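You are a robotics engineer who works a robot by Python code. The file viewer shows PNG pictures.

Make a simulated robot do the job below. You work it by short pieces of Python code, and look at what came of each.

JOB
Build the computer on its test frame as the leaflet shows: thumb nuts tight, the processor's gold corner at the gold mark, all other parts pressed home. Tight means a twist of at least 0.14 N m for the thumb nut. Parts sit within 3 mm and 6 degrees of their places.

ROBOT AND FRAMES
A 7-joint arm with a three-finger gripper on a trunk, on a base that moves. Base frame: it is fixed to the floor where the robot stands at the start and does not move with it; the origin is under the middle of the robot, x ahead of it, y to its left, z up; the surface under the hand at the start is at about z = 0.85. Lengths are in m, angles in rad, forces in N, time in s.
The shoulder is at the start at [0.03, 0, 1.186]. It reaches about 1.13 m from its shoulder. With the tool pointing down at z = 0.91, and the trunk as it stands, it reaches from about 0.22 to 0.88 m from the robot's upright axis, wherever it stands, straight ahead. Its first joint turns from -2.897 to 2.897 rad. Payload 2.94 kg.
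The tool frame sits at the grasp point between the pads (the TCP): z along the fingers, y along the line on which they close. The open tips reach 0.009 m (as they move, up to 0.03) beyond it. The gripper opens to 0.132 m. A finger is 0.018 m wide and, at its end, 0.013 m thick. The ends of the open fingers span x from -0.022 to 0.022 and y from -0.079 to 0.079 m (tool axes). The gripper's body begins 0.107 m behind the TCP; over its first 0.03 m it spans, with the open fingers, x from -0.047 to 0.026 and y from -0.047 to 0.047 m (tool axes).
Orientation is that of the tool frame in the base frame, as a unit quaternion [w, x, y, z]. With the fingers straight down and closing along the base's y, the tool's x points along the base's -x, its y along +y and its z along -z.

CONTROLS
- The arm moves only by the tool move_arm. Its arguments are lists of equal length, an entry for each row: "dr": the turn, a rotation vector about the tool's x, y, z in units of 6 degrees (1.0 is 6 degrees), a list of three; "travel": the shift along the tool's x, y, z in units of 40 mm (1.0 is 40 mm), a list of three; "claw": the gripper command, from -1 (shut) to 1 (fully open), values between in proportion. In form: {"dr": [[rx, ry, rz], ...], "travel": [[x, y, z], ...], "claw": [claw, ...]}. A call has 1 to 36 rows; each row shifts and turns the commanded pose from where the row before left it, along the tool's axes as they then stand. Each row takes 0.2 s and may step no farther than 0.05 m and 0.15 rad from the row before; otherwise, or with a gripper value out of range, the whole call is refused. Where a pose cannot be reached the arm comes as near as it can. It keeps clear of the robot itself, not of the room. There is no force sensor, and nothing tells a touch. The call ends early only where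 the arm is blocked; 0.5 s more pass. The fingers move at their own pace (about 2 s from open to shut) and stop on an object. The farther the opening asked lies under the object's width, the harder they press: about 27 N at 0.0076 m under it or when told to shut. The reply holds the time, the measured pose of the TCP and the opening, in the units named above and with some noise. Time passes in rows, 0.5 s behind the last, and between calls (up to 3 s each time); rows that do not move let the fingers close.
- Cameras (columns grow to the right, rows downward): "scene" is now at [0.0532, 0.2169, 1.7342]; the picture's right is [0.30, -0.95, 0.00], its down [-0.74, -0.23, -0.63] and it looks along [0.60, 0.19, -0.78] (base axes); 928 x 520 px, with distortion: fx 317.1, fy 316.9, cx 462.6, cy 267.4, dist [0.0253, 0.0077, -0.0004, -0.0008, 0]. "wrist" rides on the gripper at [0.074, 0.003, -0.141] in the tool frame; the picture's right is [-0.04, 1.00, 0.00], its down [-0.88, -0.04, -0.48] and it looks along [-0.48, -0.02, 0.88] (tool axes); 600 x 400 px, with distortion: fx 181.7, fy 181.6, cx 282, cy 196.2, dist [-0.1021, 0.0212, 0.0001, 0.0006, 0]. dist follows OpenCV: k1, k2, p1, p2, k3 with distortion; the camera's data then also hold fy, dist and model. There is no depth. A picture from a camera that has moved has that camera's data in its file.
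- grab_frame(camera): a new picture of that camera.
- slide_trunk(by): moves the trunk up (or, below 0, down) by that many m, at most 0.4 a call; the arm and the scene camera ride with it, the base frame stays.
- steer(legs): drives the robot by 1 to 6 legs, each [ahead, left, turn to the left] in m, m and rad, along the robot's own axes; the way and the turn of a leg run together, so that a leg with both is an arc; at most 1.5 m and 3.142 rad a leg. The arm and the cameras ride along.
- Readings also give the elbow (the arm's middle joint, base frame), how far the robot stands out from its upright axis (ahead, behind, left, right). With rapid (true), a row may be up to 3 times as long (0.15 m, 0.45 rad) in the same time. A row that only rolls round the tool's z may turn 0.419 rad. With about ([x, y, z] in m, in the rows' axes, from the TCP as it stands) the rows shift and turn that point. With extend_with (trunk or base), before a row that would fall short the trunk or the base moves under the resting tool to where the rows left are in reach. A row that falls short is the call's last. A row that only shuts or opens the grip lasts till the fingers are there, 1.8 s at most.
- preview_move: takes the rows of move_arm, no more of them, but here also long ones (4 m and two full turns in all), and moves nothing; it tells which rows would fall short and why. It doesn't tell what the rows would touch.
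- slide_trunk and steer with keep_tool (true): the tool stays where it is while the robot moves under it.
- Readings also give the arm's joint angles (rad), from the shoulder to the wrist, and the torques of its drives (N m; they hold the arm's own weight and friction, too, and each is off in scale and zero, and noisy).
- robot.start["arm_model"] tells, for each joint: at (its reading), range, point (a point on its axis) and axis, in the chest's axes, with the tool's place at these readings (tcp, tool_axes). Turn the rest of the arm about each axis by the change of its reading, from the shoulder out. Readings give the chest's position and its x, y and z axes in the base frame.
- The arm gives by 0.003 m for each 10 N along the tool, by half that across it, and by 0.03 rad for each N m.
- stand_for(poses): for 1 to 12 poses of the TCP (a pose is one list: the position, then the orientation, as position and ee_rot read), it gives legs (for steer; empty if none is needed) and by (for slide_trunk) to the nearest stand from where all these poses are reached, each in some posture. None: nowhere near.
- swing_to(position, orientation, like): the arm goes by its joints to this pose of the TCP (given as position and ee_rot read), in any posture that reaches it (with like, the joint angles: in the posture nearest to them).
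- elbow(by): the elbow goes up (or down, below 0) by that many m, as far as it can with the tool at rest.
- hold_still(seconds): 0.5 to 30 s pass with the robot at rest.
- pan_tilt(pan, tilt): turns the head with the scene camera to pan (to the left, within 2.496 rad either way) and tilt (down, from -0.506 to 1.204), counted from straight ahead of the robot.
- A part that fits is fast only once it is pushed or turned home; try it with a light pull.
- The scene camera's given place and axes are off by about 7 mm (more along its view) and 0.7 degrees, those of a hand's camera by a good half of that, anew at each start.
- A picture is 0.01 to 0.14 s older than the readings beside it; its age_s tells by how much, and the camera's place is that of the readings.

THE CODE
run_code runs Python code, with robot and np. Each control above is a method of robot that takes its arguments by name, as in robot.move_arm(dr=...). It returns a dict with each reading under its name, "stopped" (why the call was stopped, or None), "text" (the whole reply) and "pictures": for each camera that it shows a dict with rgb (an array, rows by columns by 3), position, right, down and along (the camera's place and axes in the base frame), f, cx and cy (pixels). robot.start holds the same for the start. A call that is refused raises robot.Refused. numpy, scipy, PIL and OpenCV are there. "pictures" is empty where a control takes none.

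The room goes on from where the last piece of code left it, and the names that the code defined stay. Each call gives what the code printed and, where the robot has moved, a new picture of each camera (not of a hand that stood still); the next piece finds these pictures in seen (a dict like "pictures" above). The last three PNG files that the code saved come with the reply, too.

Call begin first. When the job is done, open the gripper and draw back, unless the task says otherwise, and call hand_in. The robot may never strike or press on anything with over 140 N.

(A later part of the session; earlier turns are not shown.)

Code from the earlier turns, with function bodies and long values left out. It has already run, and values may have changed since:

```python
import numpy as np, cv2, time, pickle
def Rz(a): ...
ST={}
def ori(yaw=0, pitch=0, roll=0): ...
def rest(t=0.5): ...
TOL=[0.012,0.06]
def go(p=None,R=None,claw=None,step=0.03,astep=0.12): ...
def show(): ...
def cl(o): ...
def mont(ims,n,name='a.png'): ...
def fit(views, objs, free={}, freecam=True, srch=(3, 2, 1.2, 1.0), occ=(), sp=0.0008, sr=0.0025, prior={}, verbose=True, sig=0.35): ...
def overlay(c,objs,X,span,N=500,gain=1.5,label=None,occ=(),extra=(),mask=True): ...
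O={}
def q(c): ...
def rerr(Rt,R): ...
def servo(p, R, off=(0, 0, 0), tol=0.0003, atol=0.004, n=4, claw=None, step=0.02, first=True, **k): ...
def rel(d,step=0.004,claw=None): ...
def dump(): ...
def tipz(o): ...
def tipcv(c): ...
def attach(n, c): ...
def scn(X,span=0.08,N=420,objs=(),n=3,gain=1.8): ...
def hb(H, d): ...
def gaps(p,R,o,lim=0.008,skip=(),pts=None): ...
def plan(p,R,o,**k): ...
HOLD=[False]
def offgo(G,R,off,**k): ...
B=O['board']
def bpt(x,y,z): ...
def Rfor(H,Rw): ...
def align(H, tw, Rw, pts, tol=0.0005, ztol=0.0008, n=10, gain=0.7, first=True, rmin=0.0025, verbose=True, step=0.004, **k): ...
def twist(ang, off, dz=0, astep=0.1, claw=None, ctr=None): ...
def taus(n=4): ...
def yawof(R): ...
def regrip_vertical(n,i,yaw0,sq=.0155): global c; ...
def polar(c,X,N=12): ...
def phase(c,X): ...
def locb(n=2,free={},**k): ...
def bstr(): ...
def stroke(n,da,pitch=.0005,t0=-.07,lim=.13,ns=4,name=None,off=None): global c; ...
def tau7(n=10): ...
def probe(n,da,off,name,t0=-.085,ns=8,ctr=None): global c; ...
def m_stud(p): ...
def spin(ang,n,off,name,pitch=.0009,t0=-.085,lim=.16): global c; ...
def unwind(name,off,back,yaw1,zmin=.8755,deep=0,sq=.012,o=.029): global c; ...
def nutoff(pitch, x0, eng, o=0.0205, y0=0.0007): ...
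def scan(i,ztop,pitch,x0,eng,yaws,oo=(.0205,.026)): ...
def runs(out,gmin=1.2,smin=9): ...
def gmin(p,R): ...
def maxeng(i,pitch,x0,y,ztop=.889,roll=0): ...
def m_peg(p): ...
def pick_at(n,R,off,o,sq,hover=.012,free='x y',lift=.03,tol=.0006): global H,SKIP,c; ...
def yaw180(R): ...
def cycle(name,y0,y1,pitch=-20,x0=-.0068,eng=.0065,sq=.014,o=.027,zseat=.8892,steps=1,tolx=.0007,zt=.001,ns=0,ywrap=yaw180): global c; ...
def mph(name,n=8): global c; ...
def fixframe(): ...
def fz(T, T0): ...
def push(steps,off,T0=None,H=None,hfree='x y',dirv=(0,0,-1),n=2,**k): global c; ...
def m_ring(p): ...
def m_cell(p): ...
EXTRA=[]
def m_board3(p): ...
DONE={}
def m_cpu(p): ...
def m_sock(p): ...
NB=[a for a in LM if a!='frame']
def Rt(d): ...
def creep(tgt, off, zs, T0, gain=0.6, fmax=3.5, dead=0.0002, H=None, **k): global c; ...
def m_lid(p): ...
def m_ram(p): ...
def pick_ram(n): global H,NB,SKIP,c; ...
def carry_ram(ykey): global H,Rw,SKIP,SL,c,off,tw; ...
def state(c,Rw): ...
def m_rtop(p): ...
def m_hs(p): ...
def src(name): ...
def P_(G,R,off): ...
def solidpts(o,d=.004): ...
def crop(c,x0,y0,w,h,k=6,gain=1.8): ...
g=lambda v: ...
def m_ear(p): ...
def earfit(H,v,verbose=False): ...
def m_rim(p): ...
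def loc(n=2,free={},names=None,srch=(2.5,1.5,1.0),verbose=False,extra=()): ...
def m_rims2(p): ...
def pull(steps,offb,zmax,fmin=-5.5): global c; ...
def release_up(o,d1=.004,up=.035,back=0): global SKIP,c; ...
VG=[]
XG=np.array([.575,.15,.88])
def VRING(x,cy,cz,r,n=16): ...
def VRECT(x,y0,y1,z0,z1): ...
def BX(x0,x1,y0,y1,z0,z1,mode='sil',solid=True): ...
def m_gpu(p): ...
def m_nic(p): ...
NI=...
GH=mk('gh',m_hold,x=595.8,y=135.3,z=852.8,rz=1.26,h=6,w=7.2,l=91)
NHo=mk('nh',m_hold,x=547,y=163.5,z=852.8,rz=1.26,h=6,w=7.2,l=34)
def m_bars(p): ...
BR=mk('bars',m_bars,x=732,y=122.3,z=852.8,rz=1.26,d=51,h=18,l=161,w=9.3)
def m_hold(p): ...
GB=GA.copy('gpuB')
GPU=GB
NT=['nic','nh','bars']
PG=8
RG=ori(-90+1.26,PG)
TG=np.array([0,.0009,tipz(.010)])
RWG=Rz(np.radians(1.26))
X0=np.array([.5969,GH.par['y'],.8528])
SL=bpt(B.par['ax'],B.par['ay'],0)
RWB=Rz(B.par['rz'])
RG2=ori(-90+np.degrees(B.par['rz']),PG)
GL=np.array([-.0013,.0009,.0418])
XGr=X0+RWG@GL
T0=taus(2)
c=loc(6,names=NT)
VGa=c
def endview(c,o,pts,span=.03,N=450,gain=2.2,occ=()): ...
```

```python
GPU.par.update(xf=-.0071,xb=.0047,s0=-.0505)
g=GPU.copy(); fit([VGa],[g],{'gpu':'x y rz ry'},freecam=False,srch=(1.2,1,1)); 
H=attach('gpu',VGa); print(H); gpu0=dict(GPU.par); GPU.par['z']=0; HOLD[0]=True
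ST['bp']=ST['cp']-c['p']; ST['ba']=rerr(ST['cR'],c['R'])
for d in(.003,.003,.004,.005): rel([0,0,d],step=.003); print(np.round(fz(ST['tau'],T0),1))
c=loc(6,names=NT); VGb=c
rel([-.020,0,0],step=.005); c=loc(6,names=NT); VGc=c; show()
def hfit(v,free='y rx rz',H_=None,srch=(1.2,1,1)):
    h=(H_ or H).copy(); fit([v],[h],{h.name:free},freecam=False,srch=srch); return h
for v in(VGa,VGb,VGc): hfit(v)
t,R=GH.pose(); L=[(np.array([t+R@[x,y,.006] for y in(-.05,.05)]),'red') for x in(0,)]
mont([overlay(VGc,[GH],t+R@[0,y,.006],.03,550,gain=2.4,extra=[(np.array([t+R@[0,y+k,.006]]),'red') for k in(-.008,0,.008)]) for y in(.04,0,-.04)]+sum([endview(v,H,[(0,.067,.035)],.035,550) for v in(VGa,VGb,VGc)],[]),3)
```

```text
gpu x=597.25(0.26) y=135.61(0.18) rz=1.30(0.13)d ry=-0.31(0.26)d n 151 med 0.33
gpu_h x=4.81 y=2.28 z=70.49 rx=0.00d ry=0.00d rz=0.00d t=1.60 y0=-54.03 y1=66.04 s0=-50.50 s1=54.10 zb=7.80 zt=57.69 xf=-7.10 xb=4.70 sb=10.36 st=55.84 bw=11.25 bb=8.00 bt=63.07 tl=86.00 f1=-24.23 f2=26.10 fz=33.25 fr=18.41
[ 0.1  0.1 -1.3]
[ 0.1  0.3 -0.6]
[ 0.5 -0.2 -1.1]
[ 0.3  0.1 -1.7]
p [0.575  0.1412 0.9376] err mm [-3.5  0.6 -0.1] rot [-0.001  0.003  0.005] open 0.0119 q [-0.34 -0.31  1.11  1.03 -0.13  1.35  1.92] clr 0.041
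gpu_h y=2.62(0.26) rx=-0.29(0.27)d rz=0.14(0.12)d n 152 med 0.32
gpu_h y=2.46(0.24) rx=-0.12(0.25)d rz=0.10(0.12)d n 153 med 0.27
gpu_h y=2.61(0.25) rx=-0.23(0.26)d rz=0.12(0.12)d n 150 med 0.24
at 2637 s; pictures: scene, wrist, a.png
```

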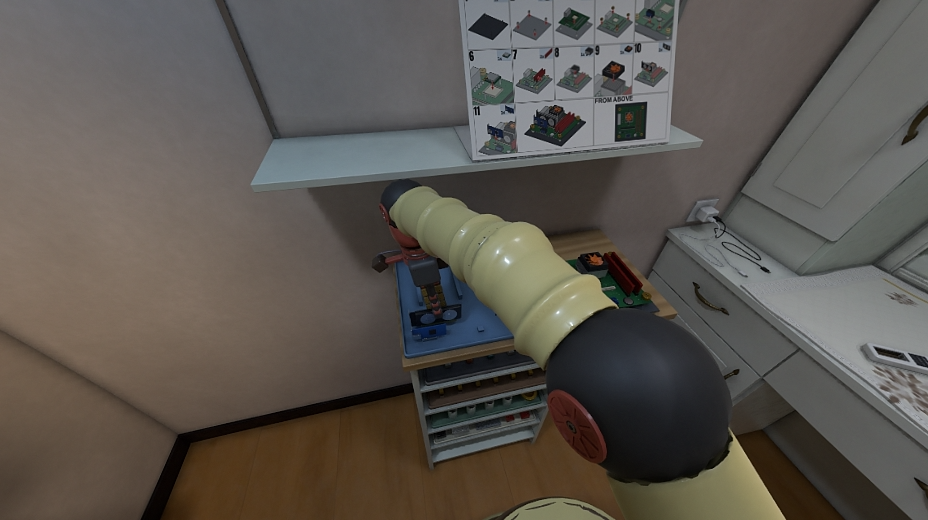

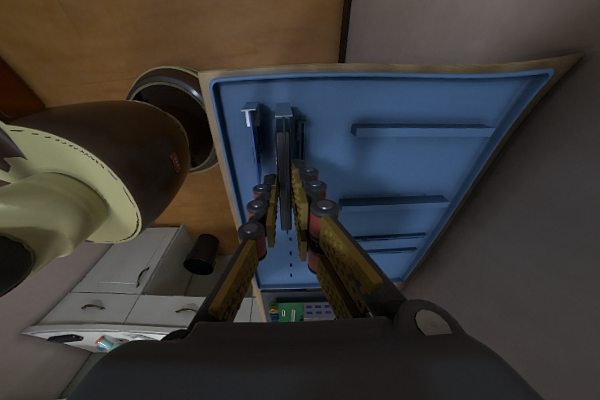

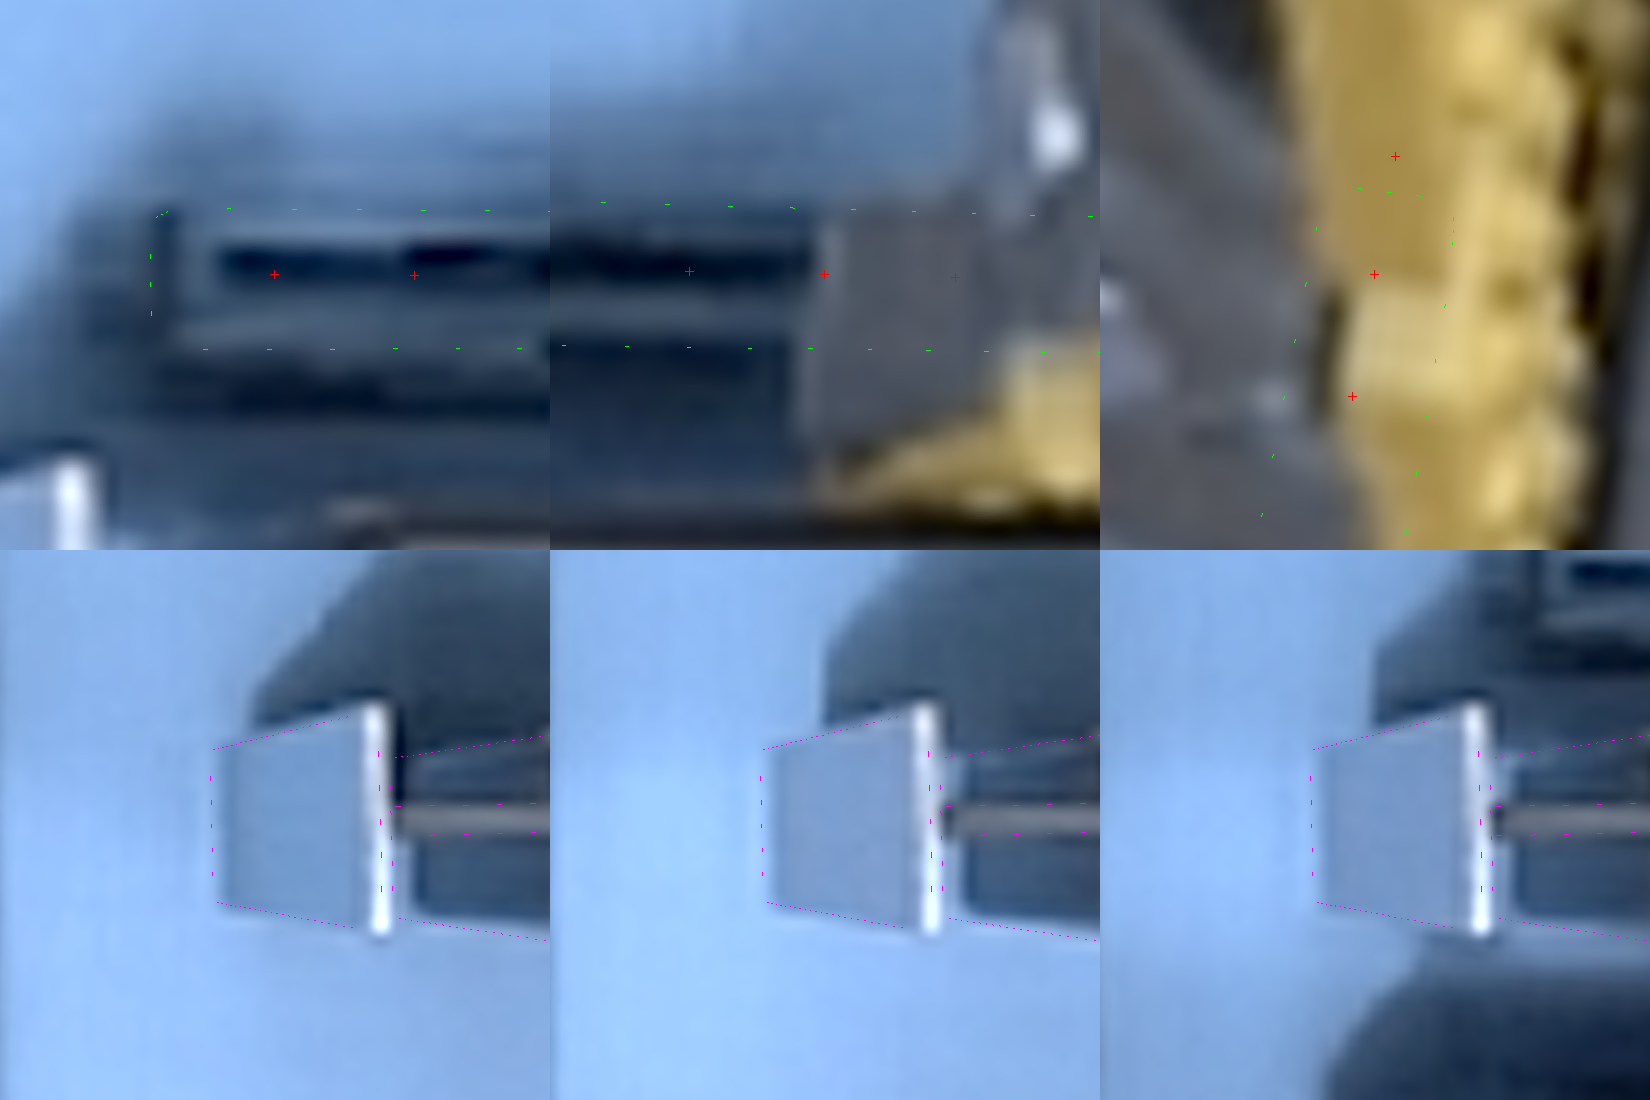

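```python
SKIP=set(); H.par['y']+=.00015
off=hb(H,0); HP=solidpts(H); R_=Rfor(H,RWB)
ST['bp']=ST['cp']-c['p']; ST['ba']=rerr(ST['cR'],c['R'])
for G in([.585,.135,.925],[.585,-.1,.925],[.585,-.2,.925],[.578,SL[1],.925],[.578,SL[1],.895],[SL[0],SL[1],.885]):
    p_=P_(G,R_,off); print(G,gaps(p_,R_,.012,lim=.02,pts=HP),end=' '); plan(p_,R_,.012,lim=.02)
offgo([.582,.135,.925],R_,off,step=.015)
offgo([.580,SL[1],.925],R_,off,step=.025); show()
ST['bp']=np.zeros(3); ST['ba']=np.zeros(3); c=loc(3,names=NB,srch=(4,2.5,1.5,1)); ST['bp']=ST['cp']-c['p']; ST['ba']=rerr(ST['cR'],c['R']); print(q(c),c['p']-ST['p'])
offgo([SL[0]-.016,SL[1],.897],R_,off,step=.008); show()
c=loc(6,names=NB); VGd=c; print(q(c)); hfit(c)
X_=lambda y,z=.0061: bpt(B.par['ax'],B.par['ay']+y,z)
mont([overlay(c,[B,H],SL+[0,0,.02],.2,900,gain=1.8)],1)
mont([overlay(c,[B],X_(y),.03,550,gain=1.5,extra=[(X_(y+k)[None],'red') for k in(-.008,0,.008)]) for y in(.04,.02,0)],3,'b.png')
```

```text
[0.585, 0.135, 0.925] {} gaps {} shelf 0.033 q [-0.34 -0.26  1.03  0.96 -0.13  1.47  1.92]
[0.585, -0.1, 0.925] {} gaps {} shelf 0.037 q [ 0.11 -0.35  1.06  1.02 -0.14  1.4   1.48]
[0.585, -0.2, 0.925] {} gaps {} shelf 0.039 q [ 0.3  -0.29  1.06  0.95 -0.13  1.39  1.29]
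[0.578, np.float64(-0.28827120493286934), 0.925] {} gaps {} shelf 0.048 q [ 0.45 -0.21  1.06  0.84 -0.13  1.4   1.14]
[0.578, np.float64(-0.28827120493286934), 0.895] {'board': 7.9} gaps {} shelf 0.048 q [ 0.45 -0.23  1.11  0.87 -0.13  1.34  1.14]
[np.float64(0.5932018290124562), np.float64(-0.28827120493286934), 0.885] {'board': 3.6} gaps {'board': 19.7} shelf 0.033 q [ 0.44 -0.18  1.09  0.84 -0.13  1.33  1.16]
p [ 0.5806 -0.2844  0.9956] err mm [-1.  -1.2  0. ] rot [0.002 0.003 0.003] open 0.0119 q [ 0.45 -0.19  1.    0.9  -0.13  1.38  1.14] clr 0.043
board:370/0.24 [-0.0006  0.0009  0.0013]
p [ 0.5754 -0.2851  0.9662] err mm [-1.4 -2.1  0. ] rot [0.002 0.003 0.005] open 0.0119 q [ 0.45 -0.21  1.04  0.94 -0.13  1.32  1.14] clr 0.049
board:332/0.23
gpu_h y=2.54(0.26) rx=-0.18(0.26)d rz=0.11(0.14)d n 152 med 0.24
at 2644 s; pictures: scene, wrist, a.png, b.png
```

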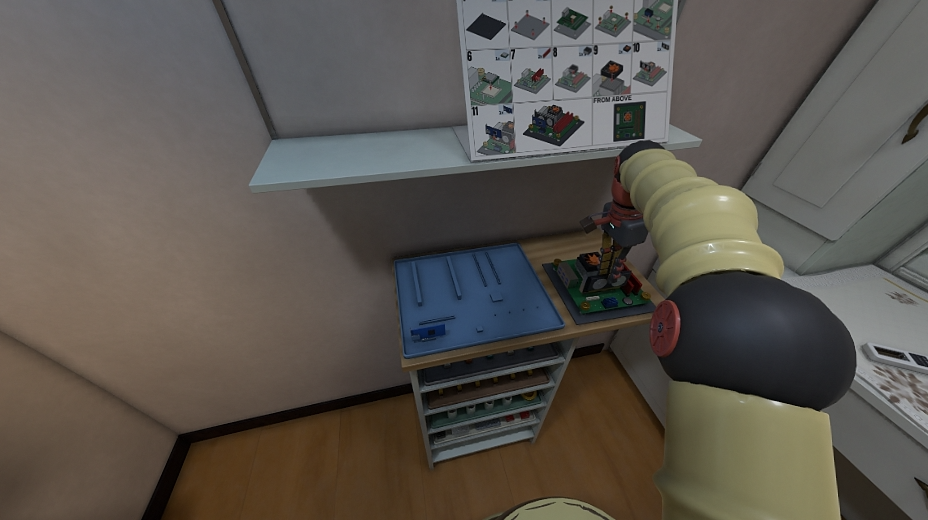

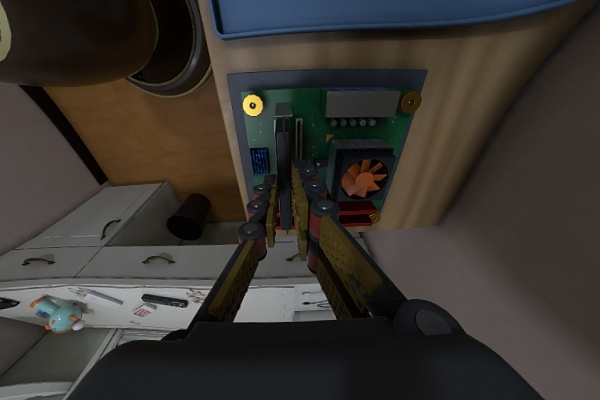

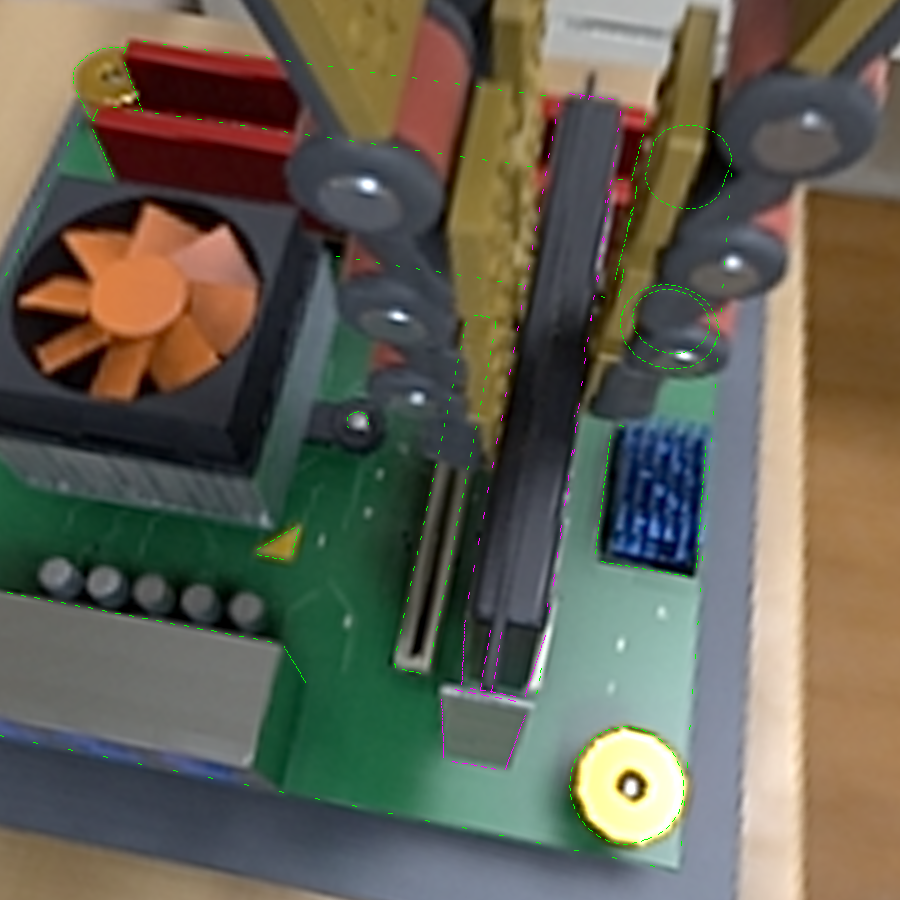

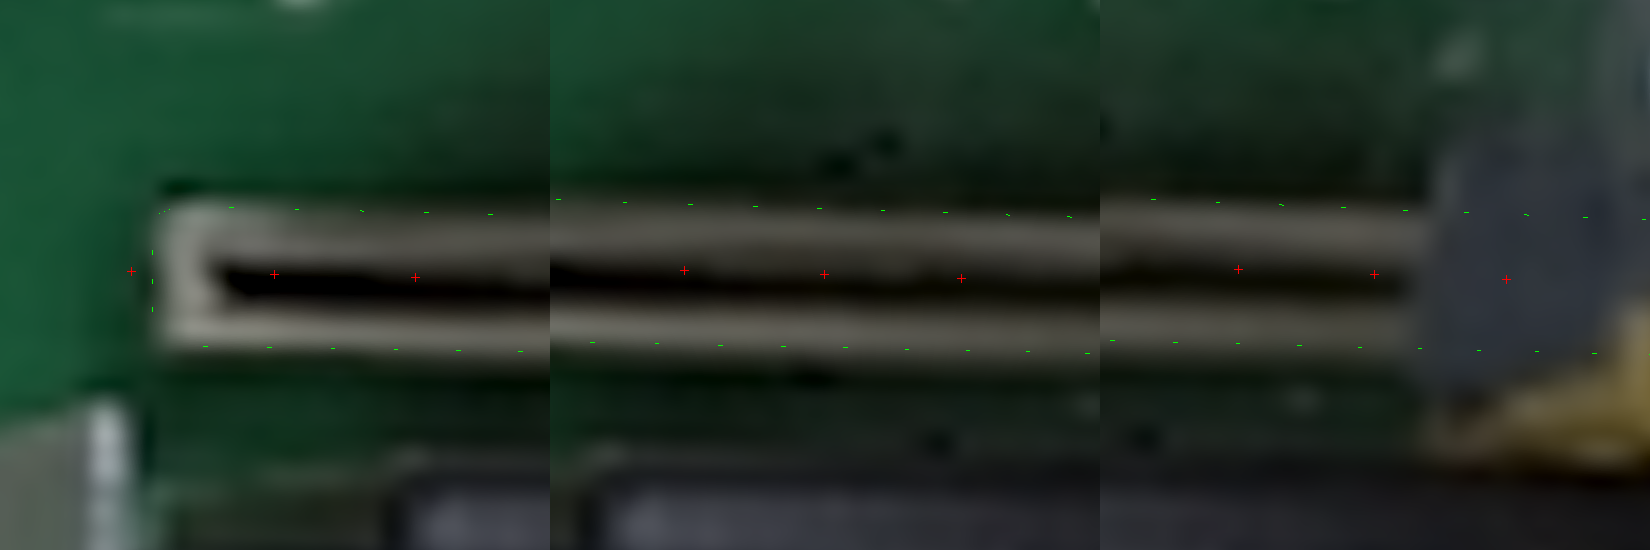

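```python
ST['bp']=ST['cp']-c['p']; ST['ba']=rerr(ST['cR'],c['R'])
PTS=[[0,.043,0],[0,-.043,0],[0,0,0]]
c=align(H,SL+[0,0,.014],RWB,PTS,tol=.0006,n=4,names=NB)
c=align(H,SL+[0,0,.0085],RWB,PTS,tol=.0004,ztol=.0006,n=10,names=NB); show()
c=loc(5,names=NB); print(q(c)); t,Rb=H.wpose(c); print((t-SL)*1000,np.degrees(rerr(Rb,RWB)))
mont([overlay(c,[B,H],SL+[0,0,.02],.2,700,gain=1.8),scn(SL+[0,0,.02],.18,700)],2)
```

```text
align [-0.59 -1.01  0.22] [ 0.8  0.7 -0.7] max xy 1.19 z 0.25
  align [-0.62 -0.48  0.36] [-0.1 -0.4 -0.6] max xy 0.80 z 0.36
  align [ 0.26 -0.02  0.41] [ 0.1 -1.1 -0.7] max xy 0.29 z 0.41
  align [0.2  0.41 0.21] [-0.1 -2.2 -0.2] max xy 0.46 z 0.21
  align [ 0.17  0.38 -0.05] [-0.1 -1.  -0.5] max xy 0.42 z 0.05
  align [ 0.13  0.41 -0.14] [-0.1 -0.8 -0.9] max xy 0.45 z 0.15
  align [-0.23 -0.15 -1.27] [ 0.3 -1.2  0.1] max xy 0.28 z 1.28
  align [-0.51 -0.69  0.03] [ 0.4 -1.9  0.1] max xy 0.86 z 0.05
  align [ 0.43 -0.35  0.29] [ 0.4 -0.4 -0.1] max xy 0.55 z 0.31
  align [ 0.37 -0.3   0.37] [ 0.6 -0.6  0.1] max xy 0.48 z 0.39
  align [ 0.36 -0.34  0.29] [ 0.5 -0.4  0.2] max xy 0.50 z 0.31
  align [0.28 0.15 0.51] [ 0.2 -0.6  0.2] max xy 0.33 z 0.52
p [ 0.5913 -0.2839  0.9528] err mm [-2.4  0.  -1.3] rot [0.002 0.004 0.007] open 0.0119 q [ 0.44 -0.16  1.03  0.92 -0.13  1.31  1.16] clr 0.033
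board:314/0.22
[-0.2856 -0.1449  8.0066] [-0.0088  0.0313 -0.0087]
at 2650 s; pictures: scene, wrist, a.png
```

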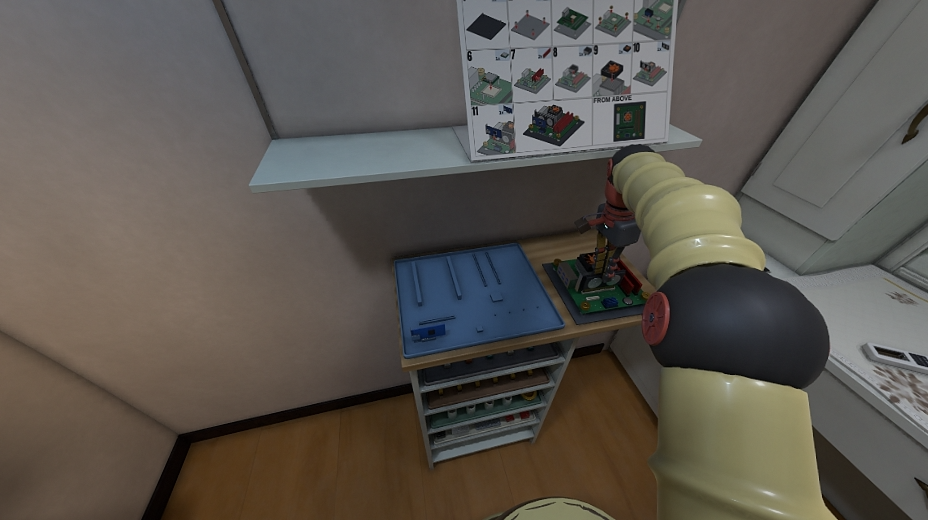

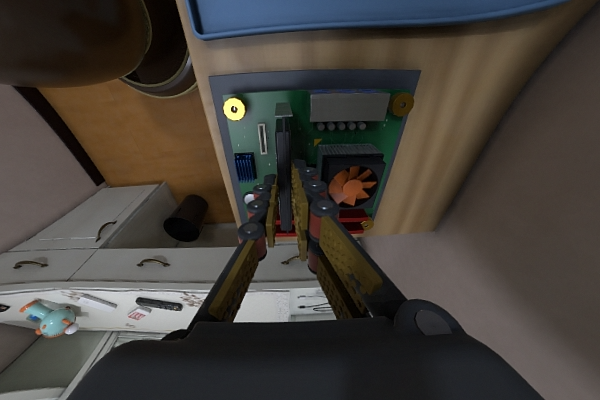

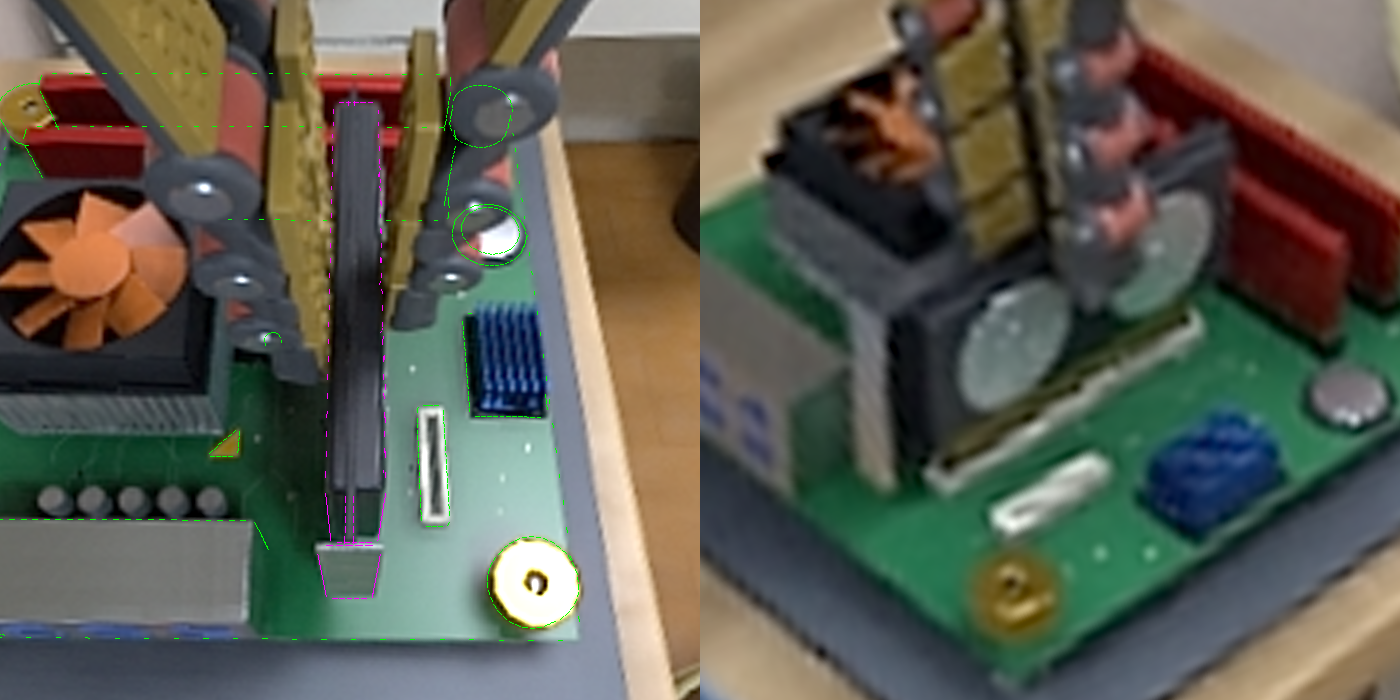

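```python
T0=taus(3); TOL[0]=.03; SKIP={'board'}
ok=creep(SL,off,[.001]*10,T0,fmax=4.5,H=H,names=NB); print(ok)
```

```text
err [ 0.11 -0.46] z 883.10 F [-0.2  0.5  0.8] o 0.0119 [-0.41  0.05]
err [0.51 0.1 ] z 881.68 F [-0.1  0.2  0.1] o 0.0119 [-0.41  0.05]
err [-0.36 -0.18] z 880.45 F [-0.1  0.5 -0.5] o 0.0119 [-0.41  0.04]
err [-0.25 -0.78] z 879.42 F [0.3 0.6 0.1] o 0.0119 [-0.4   0.03]
err [0.17 0.65] z 879.36 F [-0.   0.3 -0.2] o 0.0119 [-0.4   0.03]
err [0.42 0.32] z 878.06 F [0.6 0.7 0.8] o 0.0119 [-0.41  0.03]
err [ 0.35 -0.38] z 876.70 F [2.  1.1 0.8] o 0.0119 [-0.4   0.03]
err [ 0.4 -0.1] z 875.50 F [ 0.2 -0.  -0.1] o 0.0119 [-0.39  0.03]
err [ 0.4  -0.03] z 875.64 F [-0.1 -0.2 -0.4] o 0.0119 [-0.4   0.03]
err [0.62 0.15] z 874.64 F [2.2 1.5 1.2] o 0.0119 [-0.39  0.02]
True
at 2657 s; pictures: scene, wrist
```

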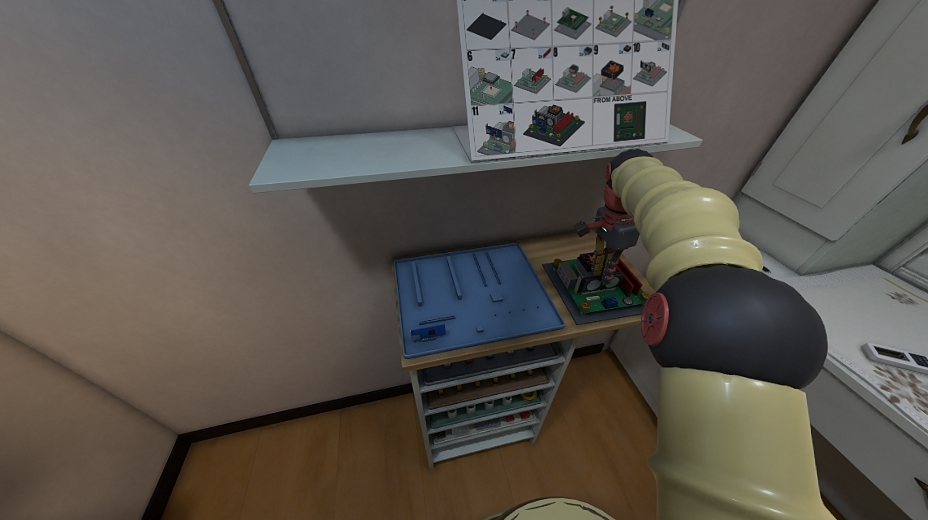

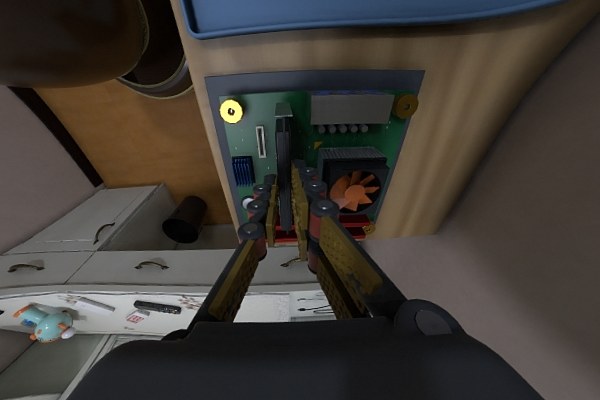

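```python
c=push([.001,.0015,.0015,.0015,.0015,.0015,.0015],off,T0,H,hfree='x y z',n=3,names=NB)
mont([overlay(c,[B,H],SL+[0,0,.02],.2,700,gain=1.8),scn(SL+[0,0,.02],.18,700)],2)
```

```text
cmd 1.0 [ 593.84 -288.12  874.73] F [-0.2 -1.   2.4] o 0.0119 [-0.1  -0.04 -0.75]
cmd 2.5 [ 593.85 -288.12  874.7 ] F [ 1.5 -1.1  6.2] o 0.0119 [-0.12 -0.04 -0.66]
cmd 4.0 [ 593.84 -288.11  874.67] F [ 1.1 -0.   8.6] o 0.0119 [-0.24 -0.02 -0.53]
cmd 5.5 [ 593.86 -288.13  874.68] F [ 1.1  0.7 10.1] o 0.0119 [-0.21 -0.02 -0.6 ]
cmd 7.0 [ 593.93 -288.14  874.68] F [ 0.4  0.7 14.1] o 0.0119 [-0.28 -0.02 -0.39]
cmd 8.5 [ 593.97 -288.13  874.71] F [ 0.3  0.4 15.5] o 0.0119 [-0.3  -0.03 -0.44]
cmd 10.0 [ 594.01 -288.15  874.7 ] F [-0.8  0.8 18.7] o 0.0119 [-0.31 -0.04 -0.46]
at 2659 s; pictures: scene, wrist, a.png
```

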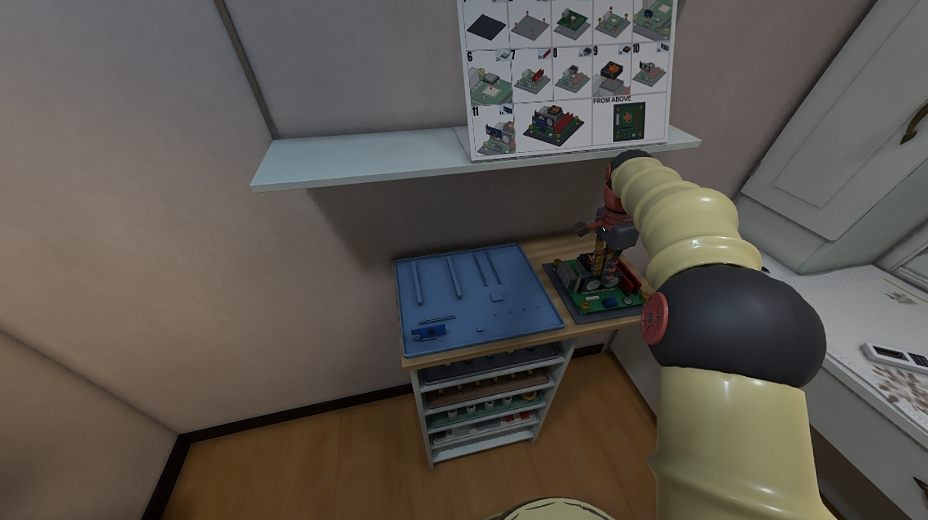

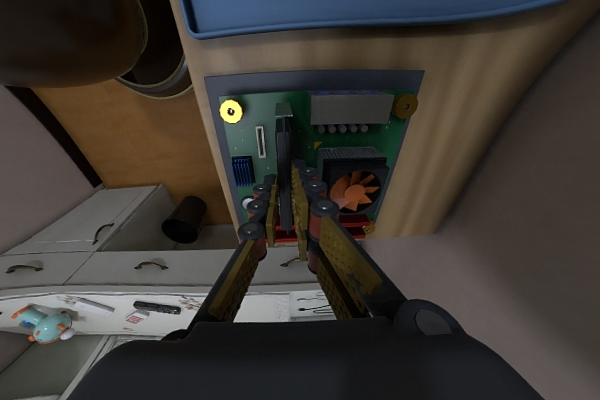

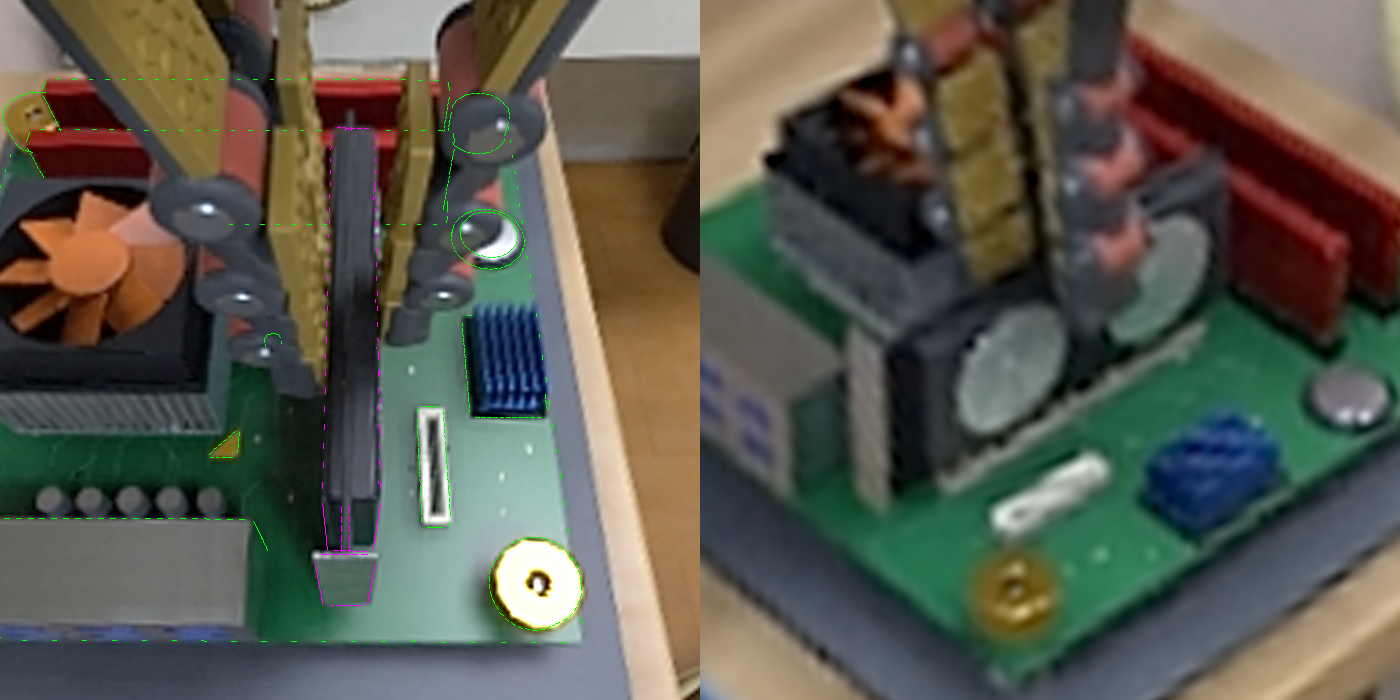

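```python
tot=pull([.004,.004,.002,.002,.001,.001,.001,.001,.001,.001],off,.8765,fmin=-5.5)
```

```text
4.0 [ 594.03 -288.16  874.7 ] top [ 593.97 -288.43  875.03] F [ 0.   0.3 11.5]
8.0 [ 594.02 -288.15  874.69] top [ 593.98 -288.47  874.96] F [1.2 0.1 6.3]
10.0 [ 594.03 -288.17  874.69] top [ 594.   -288.46  875.05] F [3.2 0.3 0.6]
12.0 [ 594.01 -288.12  874.74] top [ 593.97 -288.42  875.07] F [ 2.   1.4 -2.1]
13.0 [ 593.99 -288.13  874.73] top [ 593.96 -288.43  875.16] F [ 1.3  2.  -5.3]
14.0 [ 593.97 -288.14  874.73] top [ 593.96 -288.41  875.23] F [ 0.9  2.6 -8.2]
at 2662 s; pictures: scene, wrist
```

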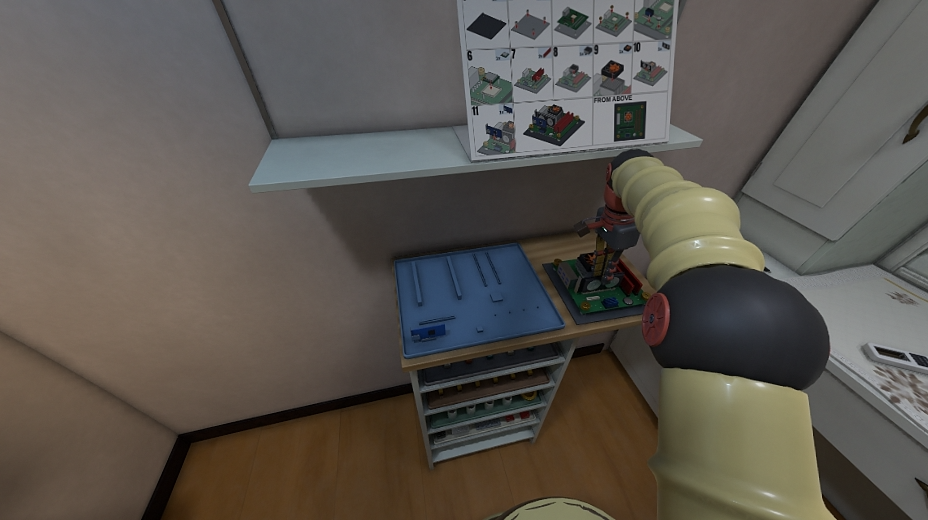

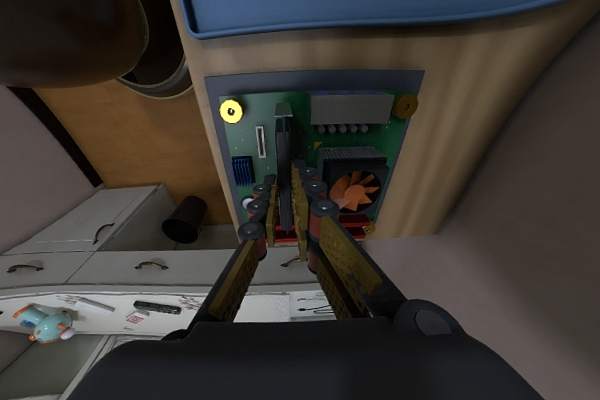

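```python
c=push([.004,.004,.004,.003],off,T0,H,hfree='x y z',n=2,names=NB)
c=push([-.005,-.004],off,T0,H,hfree='x y z',n=2,names=NB)
print(gaps(c['p'],c['R'],.022,lim=.02))
release_up(.022,d1=.016,up=.02); show()
GPU.par.update(x=SL[0]+.0005,y=SL[1],z=.8750,rz=B.par['rz'],ry=0)
c=loc(5,free={'gpu':'x y rz ry'},names=NB,verbose=True); VGe=c
mont([overlay(c,[B,GPU],SL+[0,0,.02],.2,700,gain=1.8),scn(SL+[0,0,.02],.18,700)],2)
```

```text
cmd 4.0 [ 593.93 -288.12  874.74] F [ 3.1  1.8 -1.9] o 0.0119 [-0.31 -0.02 -0.43]
cmd 8.0 [ 593.95 -288.13  874.73] F [-0.1  1.8  4.9] o 0.0119 [-0.27 -0.03 -0.49]
cmd 12.0 [ 593.98 -288.15  874.71] F [-0.2  1.7 12.7] o 0.0119 [-0.31 -0.02 -0.38]
cmd 15.0 [ 594.05 -288.16  874.68] F [-1.3  2.4 17.6] o 0.0119 [-0.31 -0.03 -0.4 ]
cmd -5.0 [ 594.08 -288.16  874.67] F [0.1 1.7 9.3] o 0.0119 [-0.34 -0.04 -0.26]
cmd -9.0 [ 594.08 -288.18  874.64] F [1.  1.3 3.2] o 0.0119 [-0.38 -0.04 -0.35]
{'board': 13.0}
p [ 0.5913 -0.2831  0.98  ] err mm [0. 0. 0.] rot [0. 0. 0.] open 0.0225 q [ 0.44 -0.17  1.01  0.89 -0.12  1.35  1.15] clr 0.035
gpu x=593.18(0.25) y=-288.10(0.23) rz=-0.11(0.13)d ry=0.42(0.28)d n 210 med 0.27
at 2670 s; pictures: scene, wrist, a.png
```

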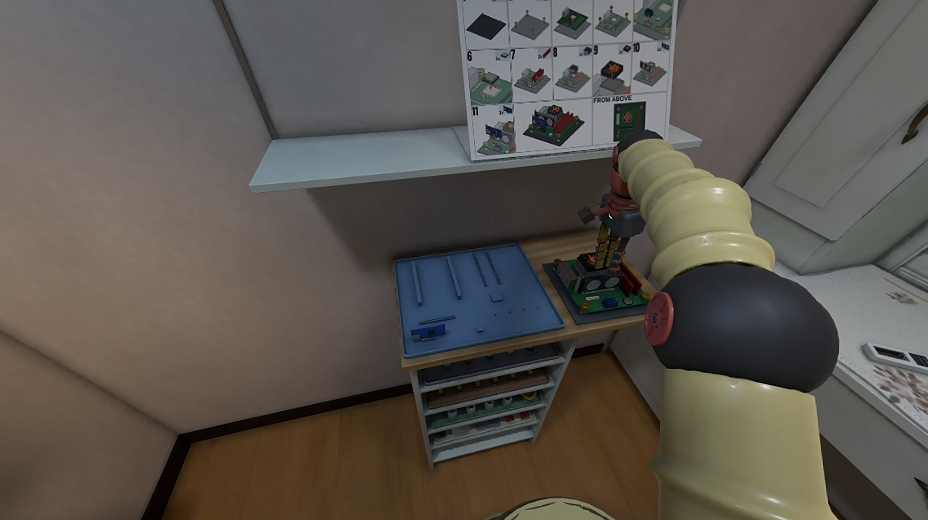

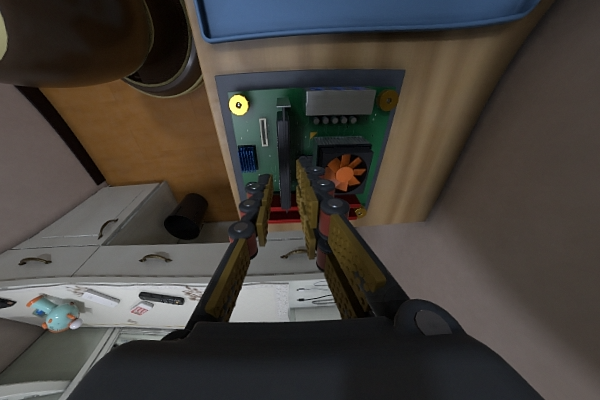

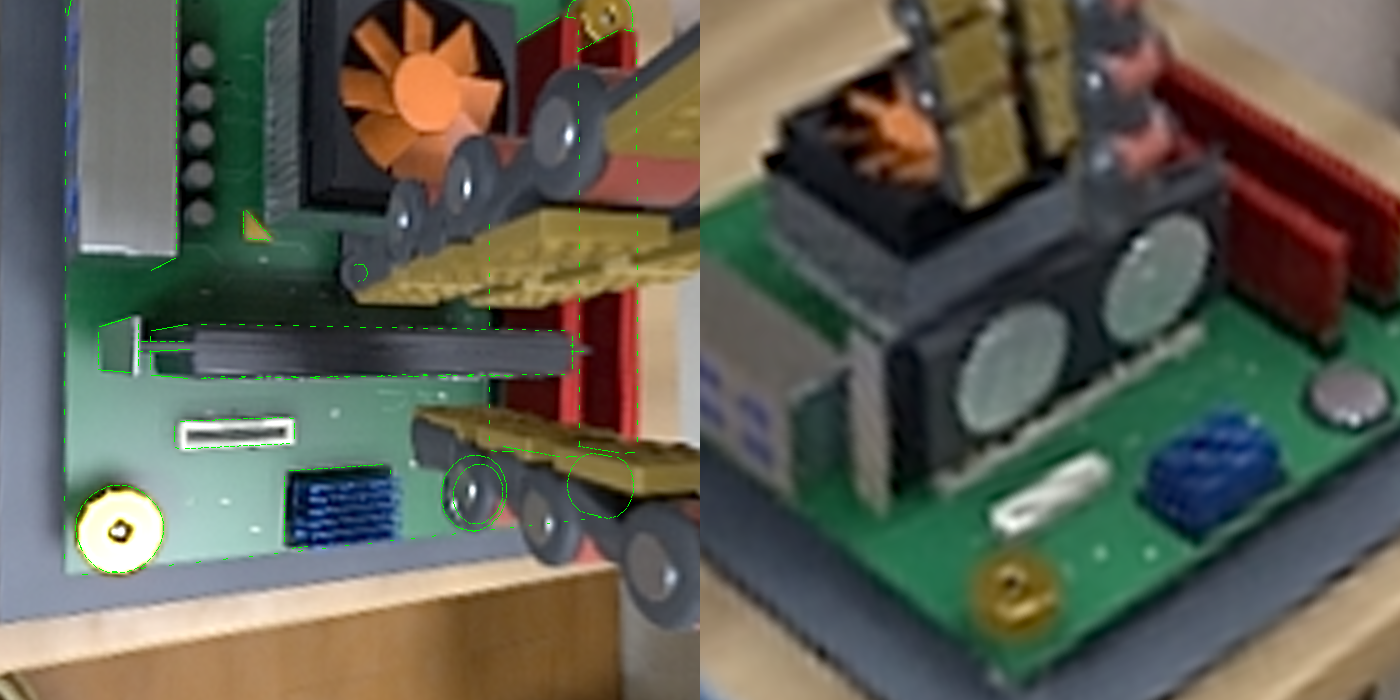

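```python
dump()
gl_=(GPU.pose()[0]-B.pose()[0])@B.pose()[1]; print(gl_*1000); gx,gy=gl_[0]+.0003,gl_[1]; gp=GPU.par
DONE['gpu']=O.pop('gpu')
EXTRA+= [BX(gx+gp['xf'],gx+gp['xb'],gy+gp['s0'],gy+gp['s1'],gp['sb'],gp['st'],'none'),BX(gx-.0008,gx+.0008,gy+gp['y0'],gy+gp['y1'],.006,gp['zt'],'none'),BX(gx-.0057,gx+.0057,gy+gp['y1'],gy+gp['y1']+.0012,.008,gp['bt'],'none')]
PN=8; RN=ori(-90+1.0,PN); RWN=Rz(np.radians(1.0))
NL=np.array([0,0,.0461-.0075]); TN=np.array([0,.0009,tipz(.0016)])
XN0=np.array([.5456,.1634,.8528]); XNr=XN0+RWN@NL
plan(P_(XNr,RN,TN),RN,.020,lim=.02)
SS=bpt(B.par['bx'],B.par['by'],0); RN2=ori(-90+np.degrees(B.par['rz']),PN); print(SS)
for o_ in(.0016,.0052): plan(P_(SS+RWB@NL,RN2,TN),RN2,o_,lim=.02)
rel([-.02,0,.02],step=.01)
go(np.array([.56,-.1,1.0]),RN,step=.03)
offgo(XNr+[0,0,.045],RN,TN,claw=cl(.022),step=.03); show()
NT=['nh','bars','gh']
c=loc(5,names=NT,free={'nic':'x y rz ry'},verbose=True,srch=(4,2.5,1.5,1)); print(q(c)); VN1=c
mont([overlay(c,[NI,GH,NHo,BR],[.57,.16,.88],.16,900,gain=2.2,extra=tipcv(c))],1)
```

```text
[-33.769   20.2296  -0.3043]
gaps {'nic': 2.2} shelf 0.074 q [-0.42 -0.45  1.35  0.91 -0.13  1.39  2.  ]
[ 0.5691 -0.2598  0.8753]
gaps {'board': 4.2} shelf 0.057 q [ 0.41 -0.28  1.1   1.   -0.14  1.27  1.2 ]
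gaps {'board': 2.6} shelf 0.057 q [ 0.41 -0.28  1.1   1.   -0.14  1.27  1.2 ]
p [0.5456 0.1658 0.9621] err mm [ 0.6 -1.7 -2.1] rot [-0.003  0.001  0.002] open 0.0225 q [-0.41 -0.37  1.1   1.06 -0.13  1.4   1.98] clr 0.071
nic x=545.27(0.30) y=163.08(0.31) rz=1.09(0.17)d ry=3.02(0.35)d n 165 med 0.15
nh:13/0.75 bars:176/0.11 gh:23/0.22 nic:165/0.15
at 2677 s; pictures: scene, wrist, a.png
```

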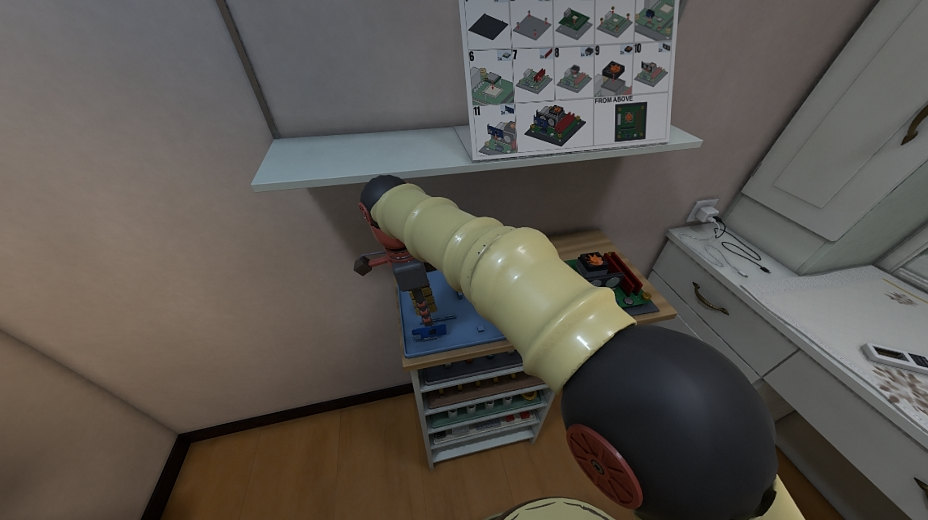

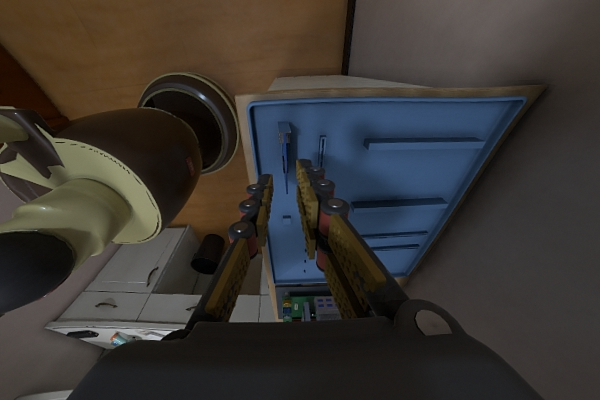

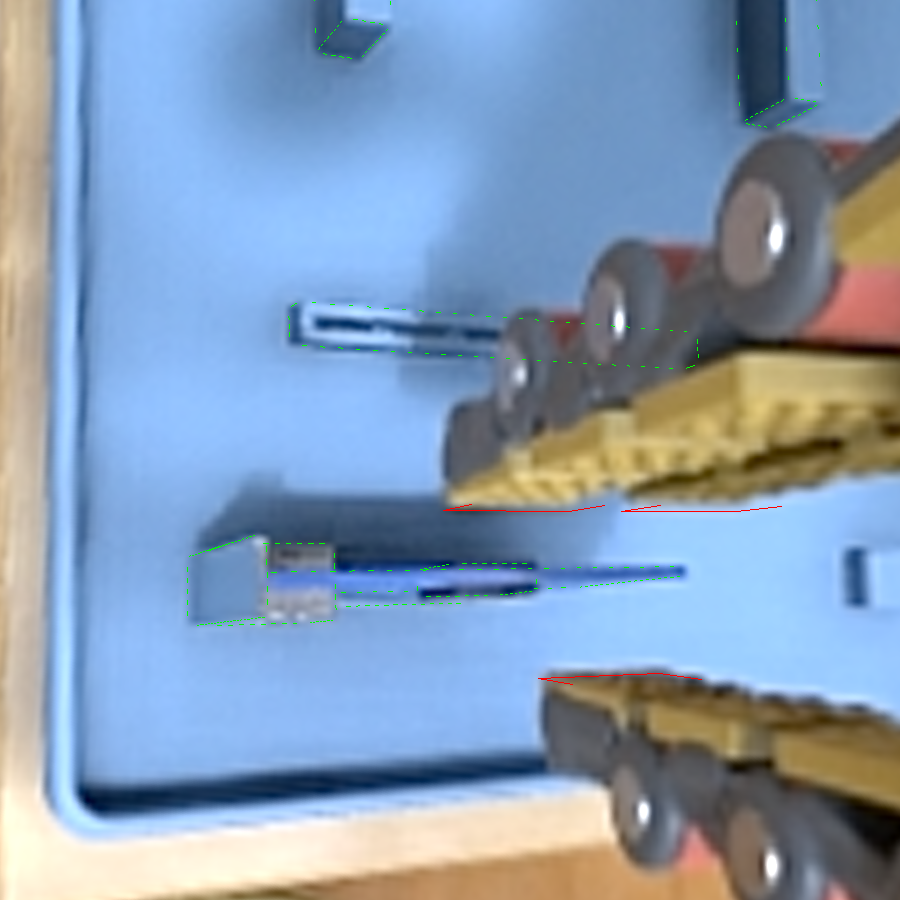

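```python
ST['bp']=ST['cp']-c['p']; ST['ba']=rerr(ST['cR'],c['R'])
NT2=['bars','gh','nic']; XN0=np.array([.5455,NI.par['y']+.0001,.8528]); RN=ori(-90+1.15,PN); RWN=Rz(np.radians(1.15)); XNr=XN0+RWN@NL
c=servo(XNr+[0,0,.018],RN,off=TN,tol=.0008,n=3,step=.008,names=NT2)
c=servo(XNr+[0,0,.004],RN,off=TN,tol=.0007,n=3,step=.004,names=NT2)
c=servo(XNr,RN,off=TN,tol=.0005,n=5,step=.004,names=NT2); show(); print(gaps(c['p'],c['R'],.022,lim=.02))
c=loc(5,names=NT2); VN2=c; print(q(c))
T0=taus(2); SKIP={'nic','nh'}
go(claw=cl(.012)); go(claw=-1); rest(.5); show(); print(np.round(fz(ST['tau'],T0),1))
ni0=dict(NI.par); NI.par.update(ry=0,x=.5455)
c=loc(6,names=['bars','gh'],free={'nic':'x y rz ry'},verbose=True); VNa=c; print(q(c))
mont([overlay(v,[NI,GH,NHo,BR],[.55,.165,.88],.11,800,gain=2.2,extra=tipcv(v)) for v in(VN2,VNa)],2)
```

```text
servo [ 0.34 -0.61 -0.62] [-0.7 -4.5  4.3] sd [0.1  0.19 0.38]
  servo [ 0.8  -0.28 -0.68] [-1.3 -4.1  4.7] sd [0.1  0.19 0.38]
  servo [-0.61 -0.3  -0.4 ] [-2.5 -4.7  4.6] sd [0.1  0.19 0.38]
  servo [-0.43 -0.15  0.2 ] [ 1.   3.5 -4.1] sd [0.08 0.18 0.36]
  servo [1.02 0.6  0.5 ] [ 0.6  3.8 -4.1] sd [0.08 0.18 0.35]
  servo [-0.24  0.7  -0.32] [ 0.6  5.2 -4.3] sd [0.07 0.17 0.35]
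  servo [ 0.7  -0.55  0.28] [ 1.2  4.3 -4.5] sd [0.08 0.18 0.35]
  servo [ 0.42 -0.07  0.17] [ 0.7  4.3 -4.3] sd [0.07 0.17 0.35]
p [0.5454 0.1663 0.9187] err mm [-0.2 -1.6 -1.2] rot [-0.002 -0.001  0.003] open 0.0225 q [-0.41 -0.38  1.15  1.11 -0.14  1.31  2.  ] clr 0.075
{'nic': 2.4}
bars:173/0.15 gh:14/0.11 nic:162/0.15
p [0.5468 0.1683 0.9178] err mm [ 1.2  0.4 -2.1] rot [-0.004  0.002  0.002] open 0.002 q [-0.41 -0.37  1.15  1.1  -0.14  1.31  2.  ] clr 0.073
[ 0.6  0.3 -0.1]
nic x=545.71(0.75) y=162.99(0.29) rz=0.83(1.04)d ry=-0.23(0.40)d n 90 med 0.15
bars:181/0.12 gh:24/0.20 nic:90/0.15
at 2685 s; pictures: scene, wrist, a.png
```

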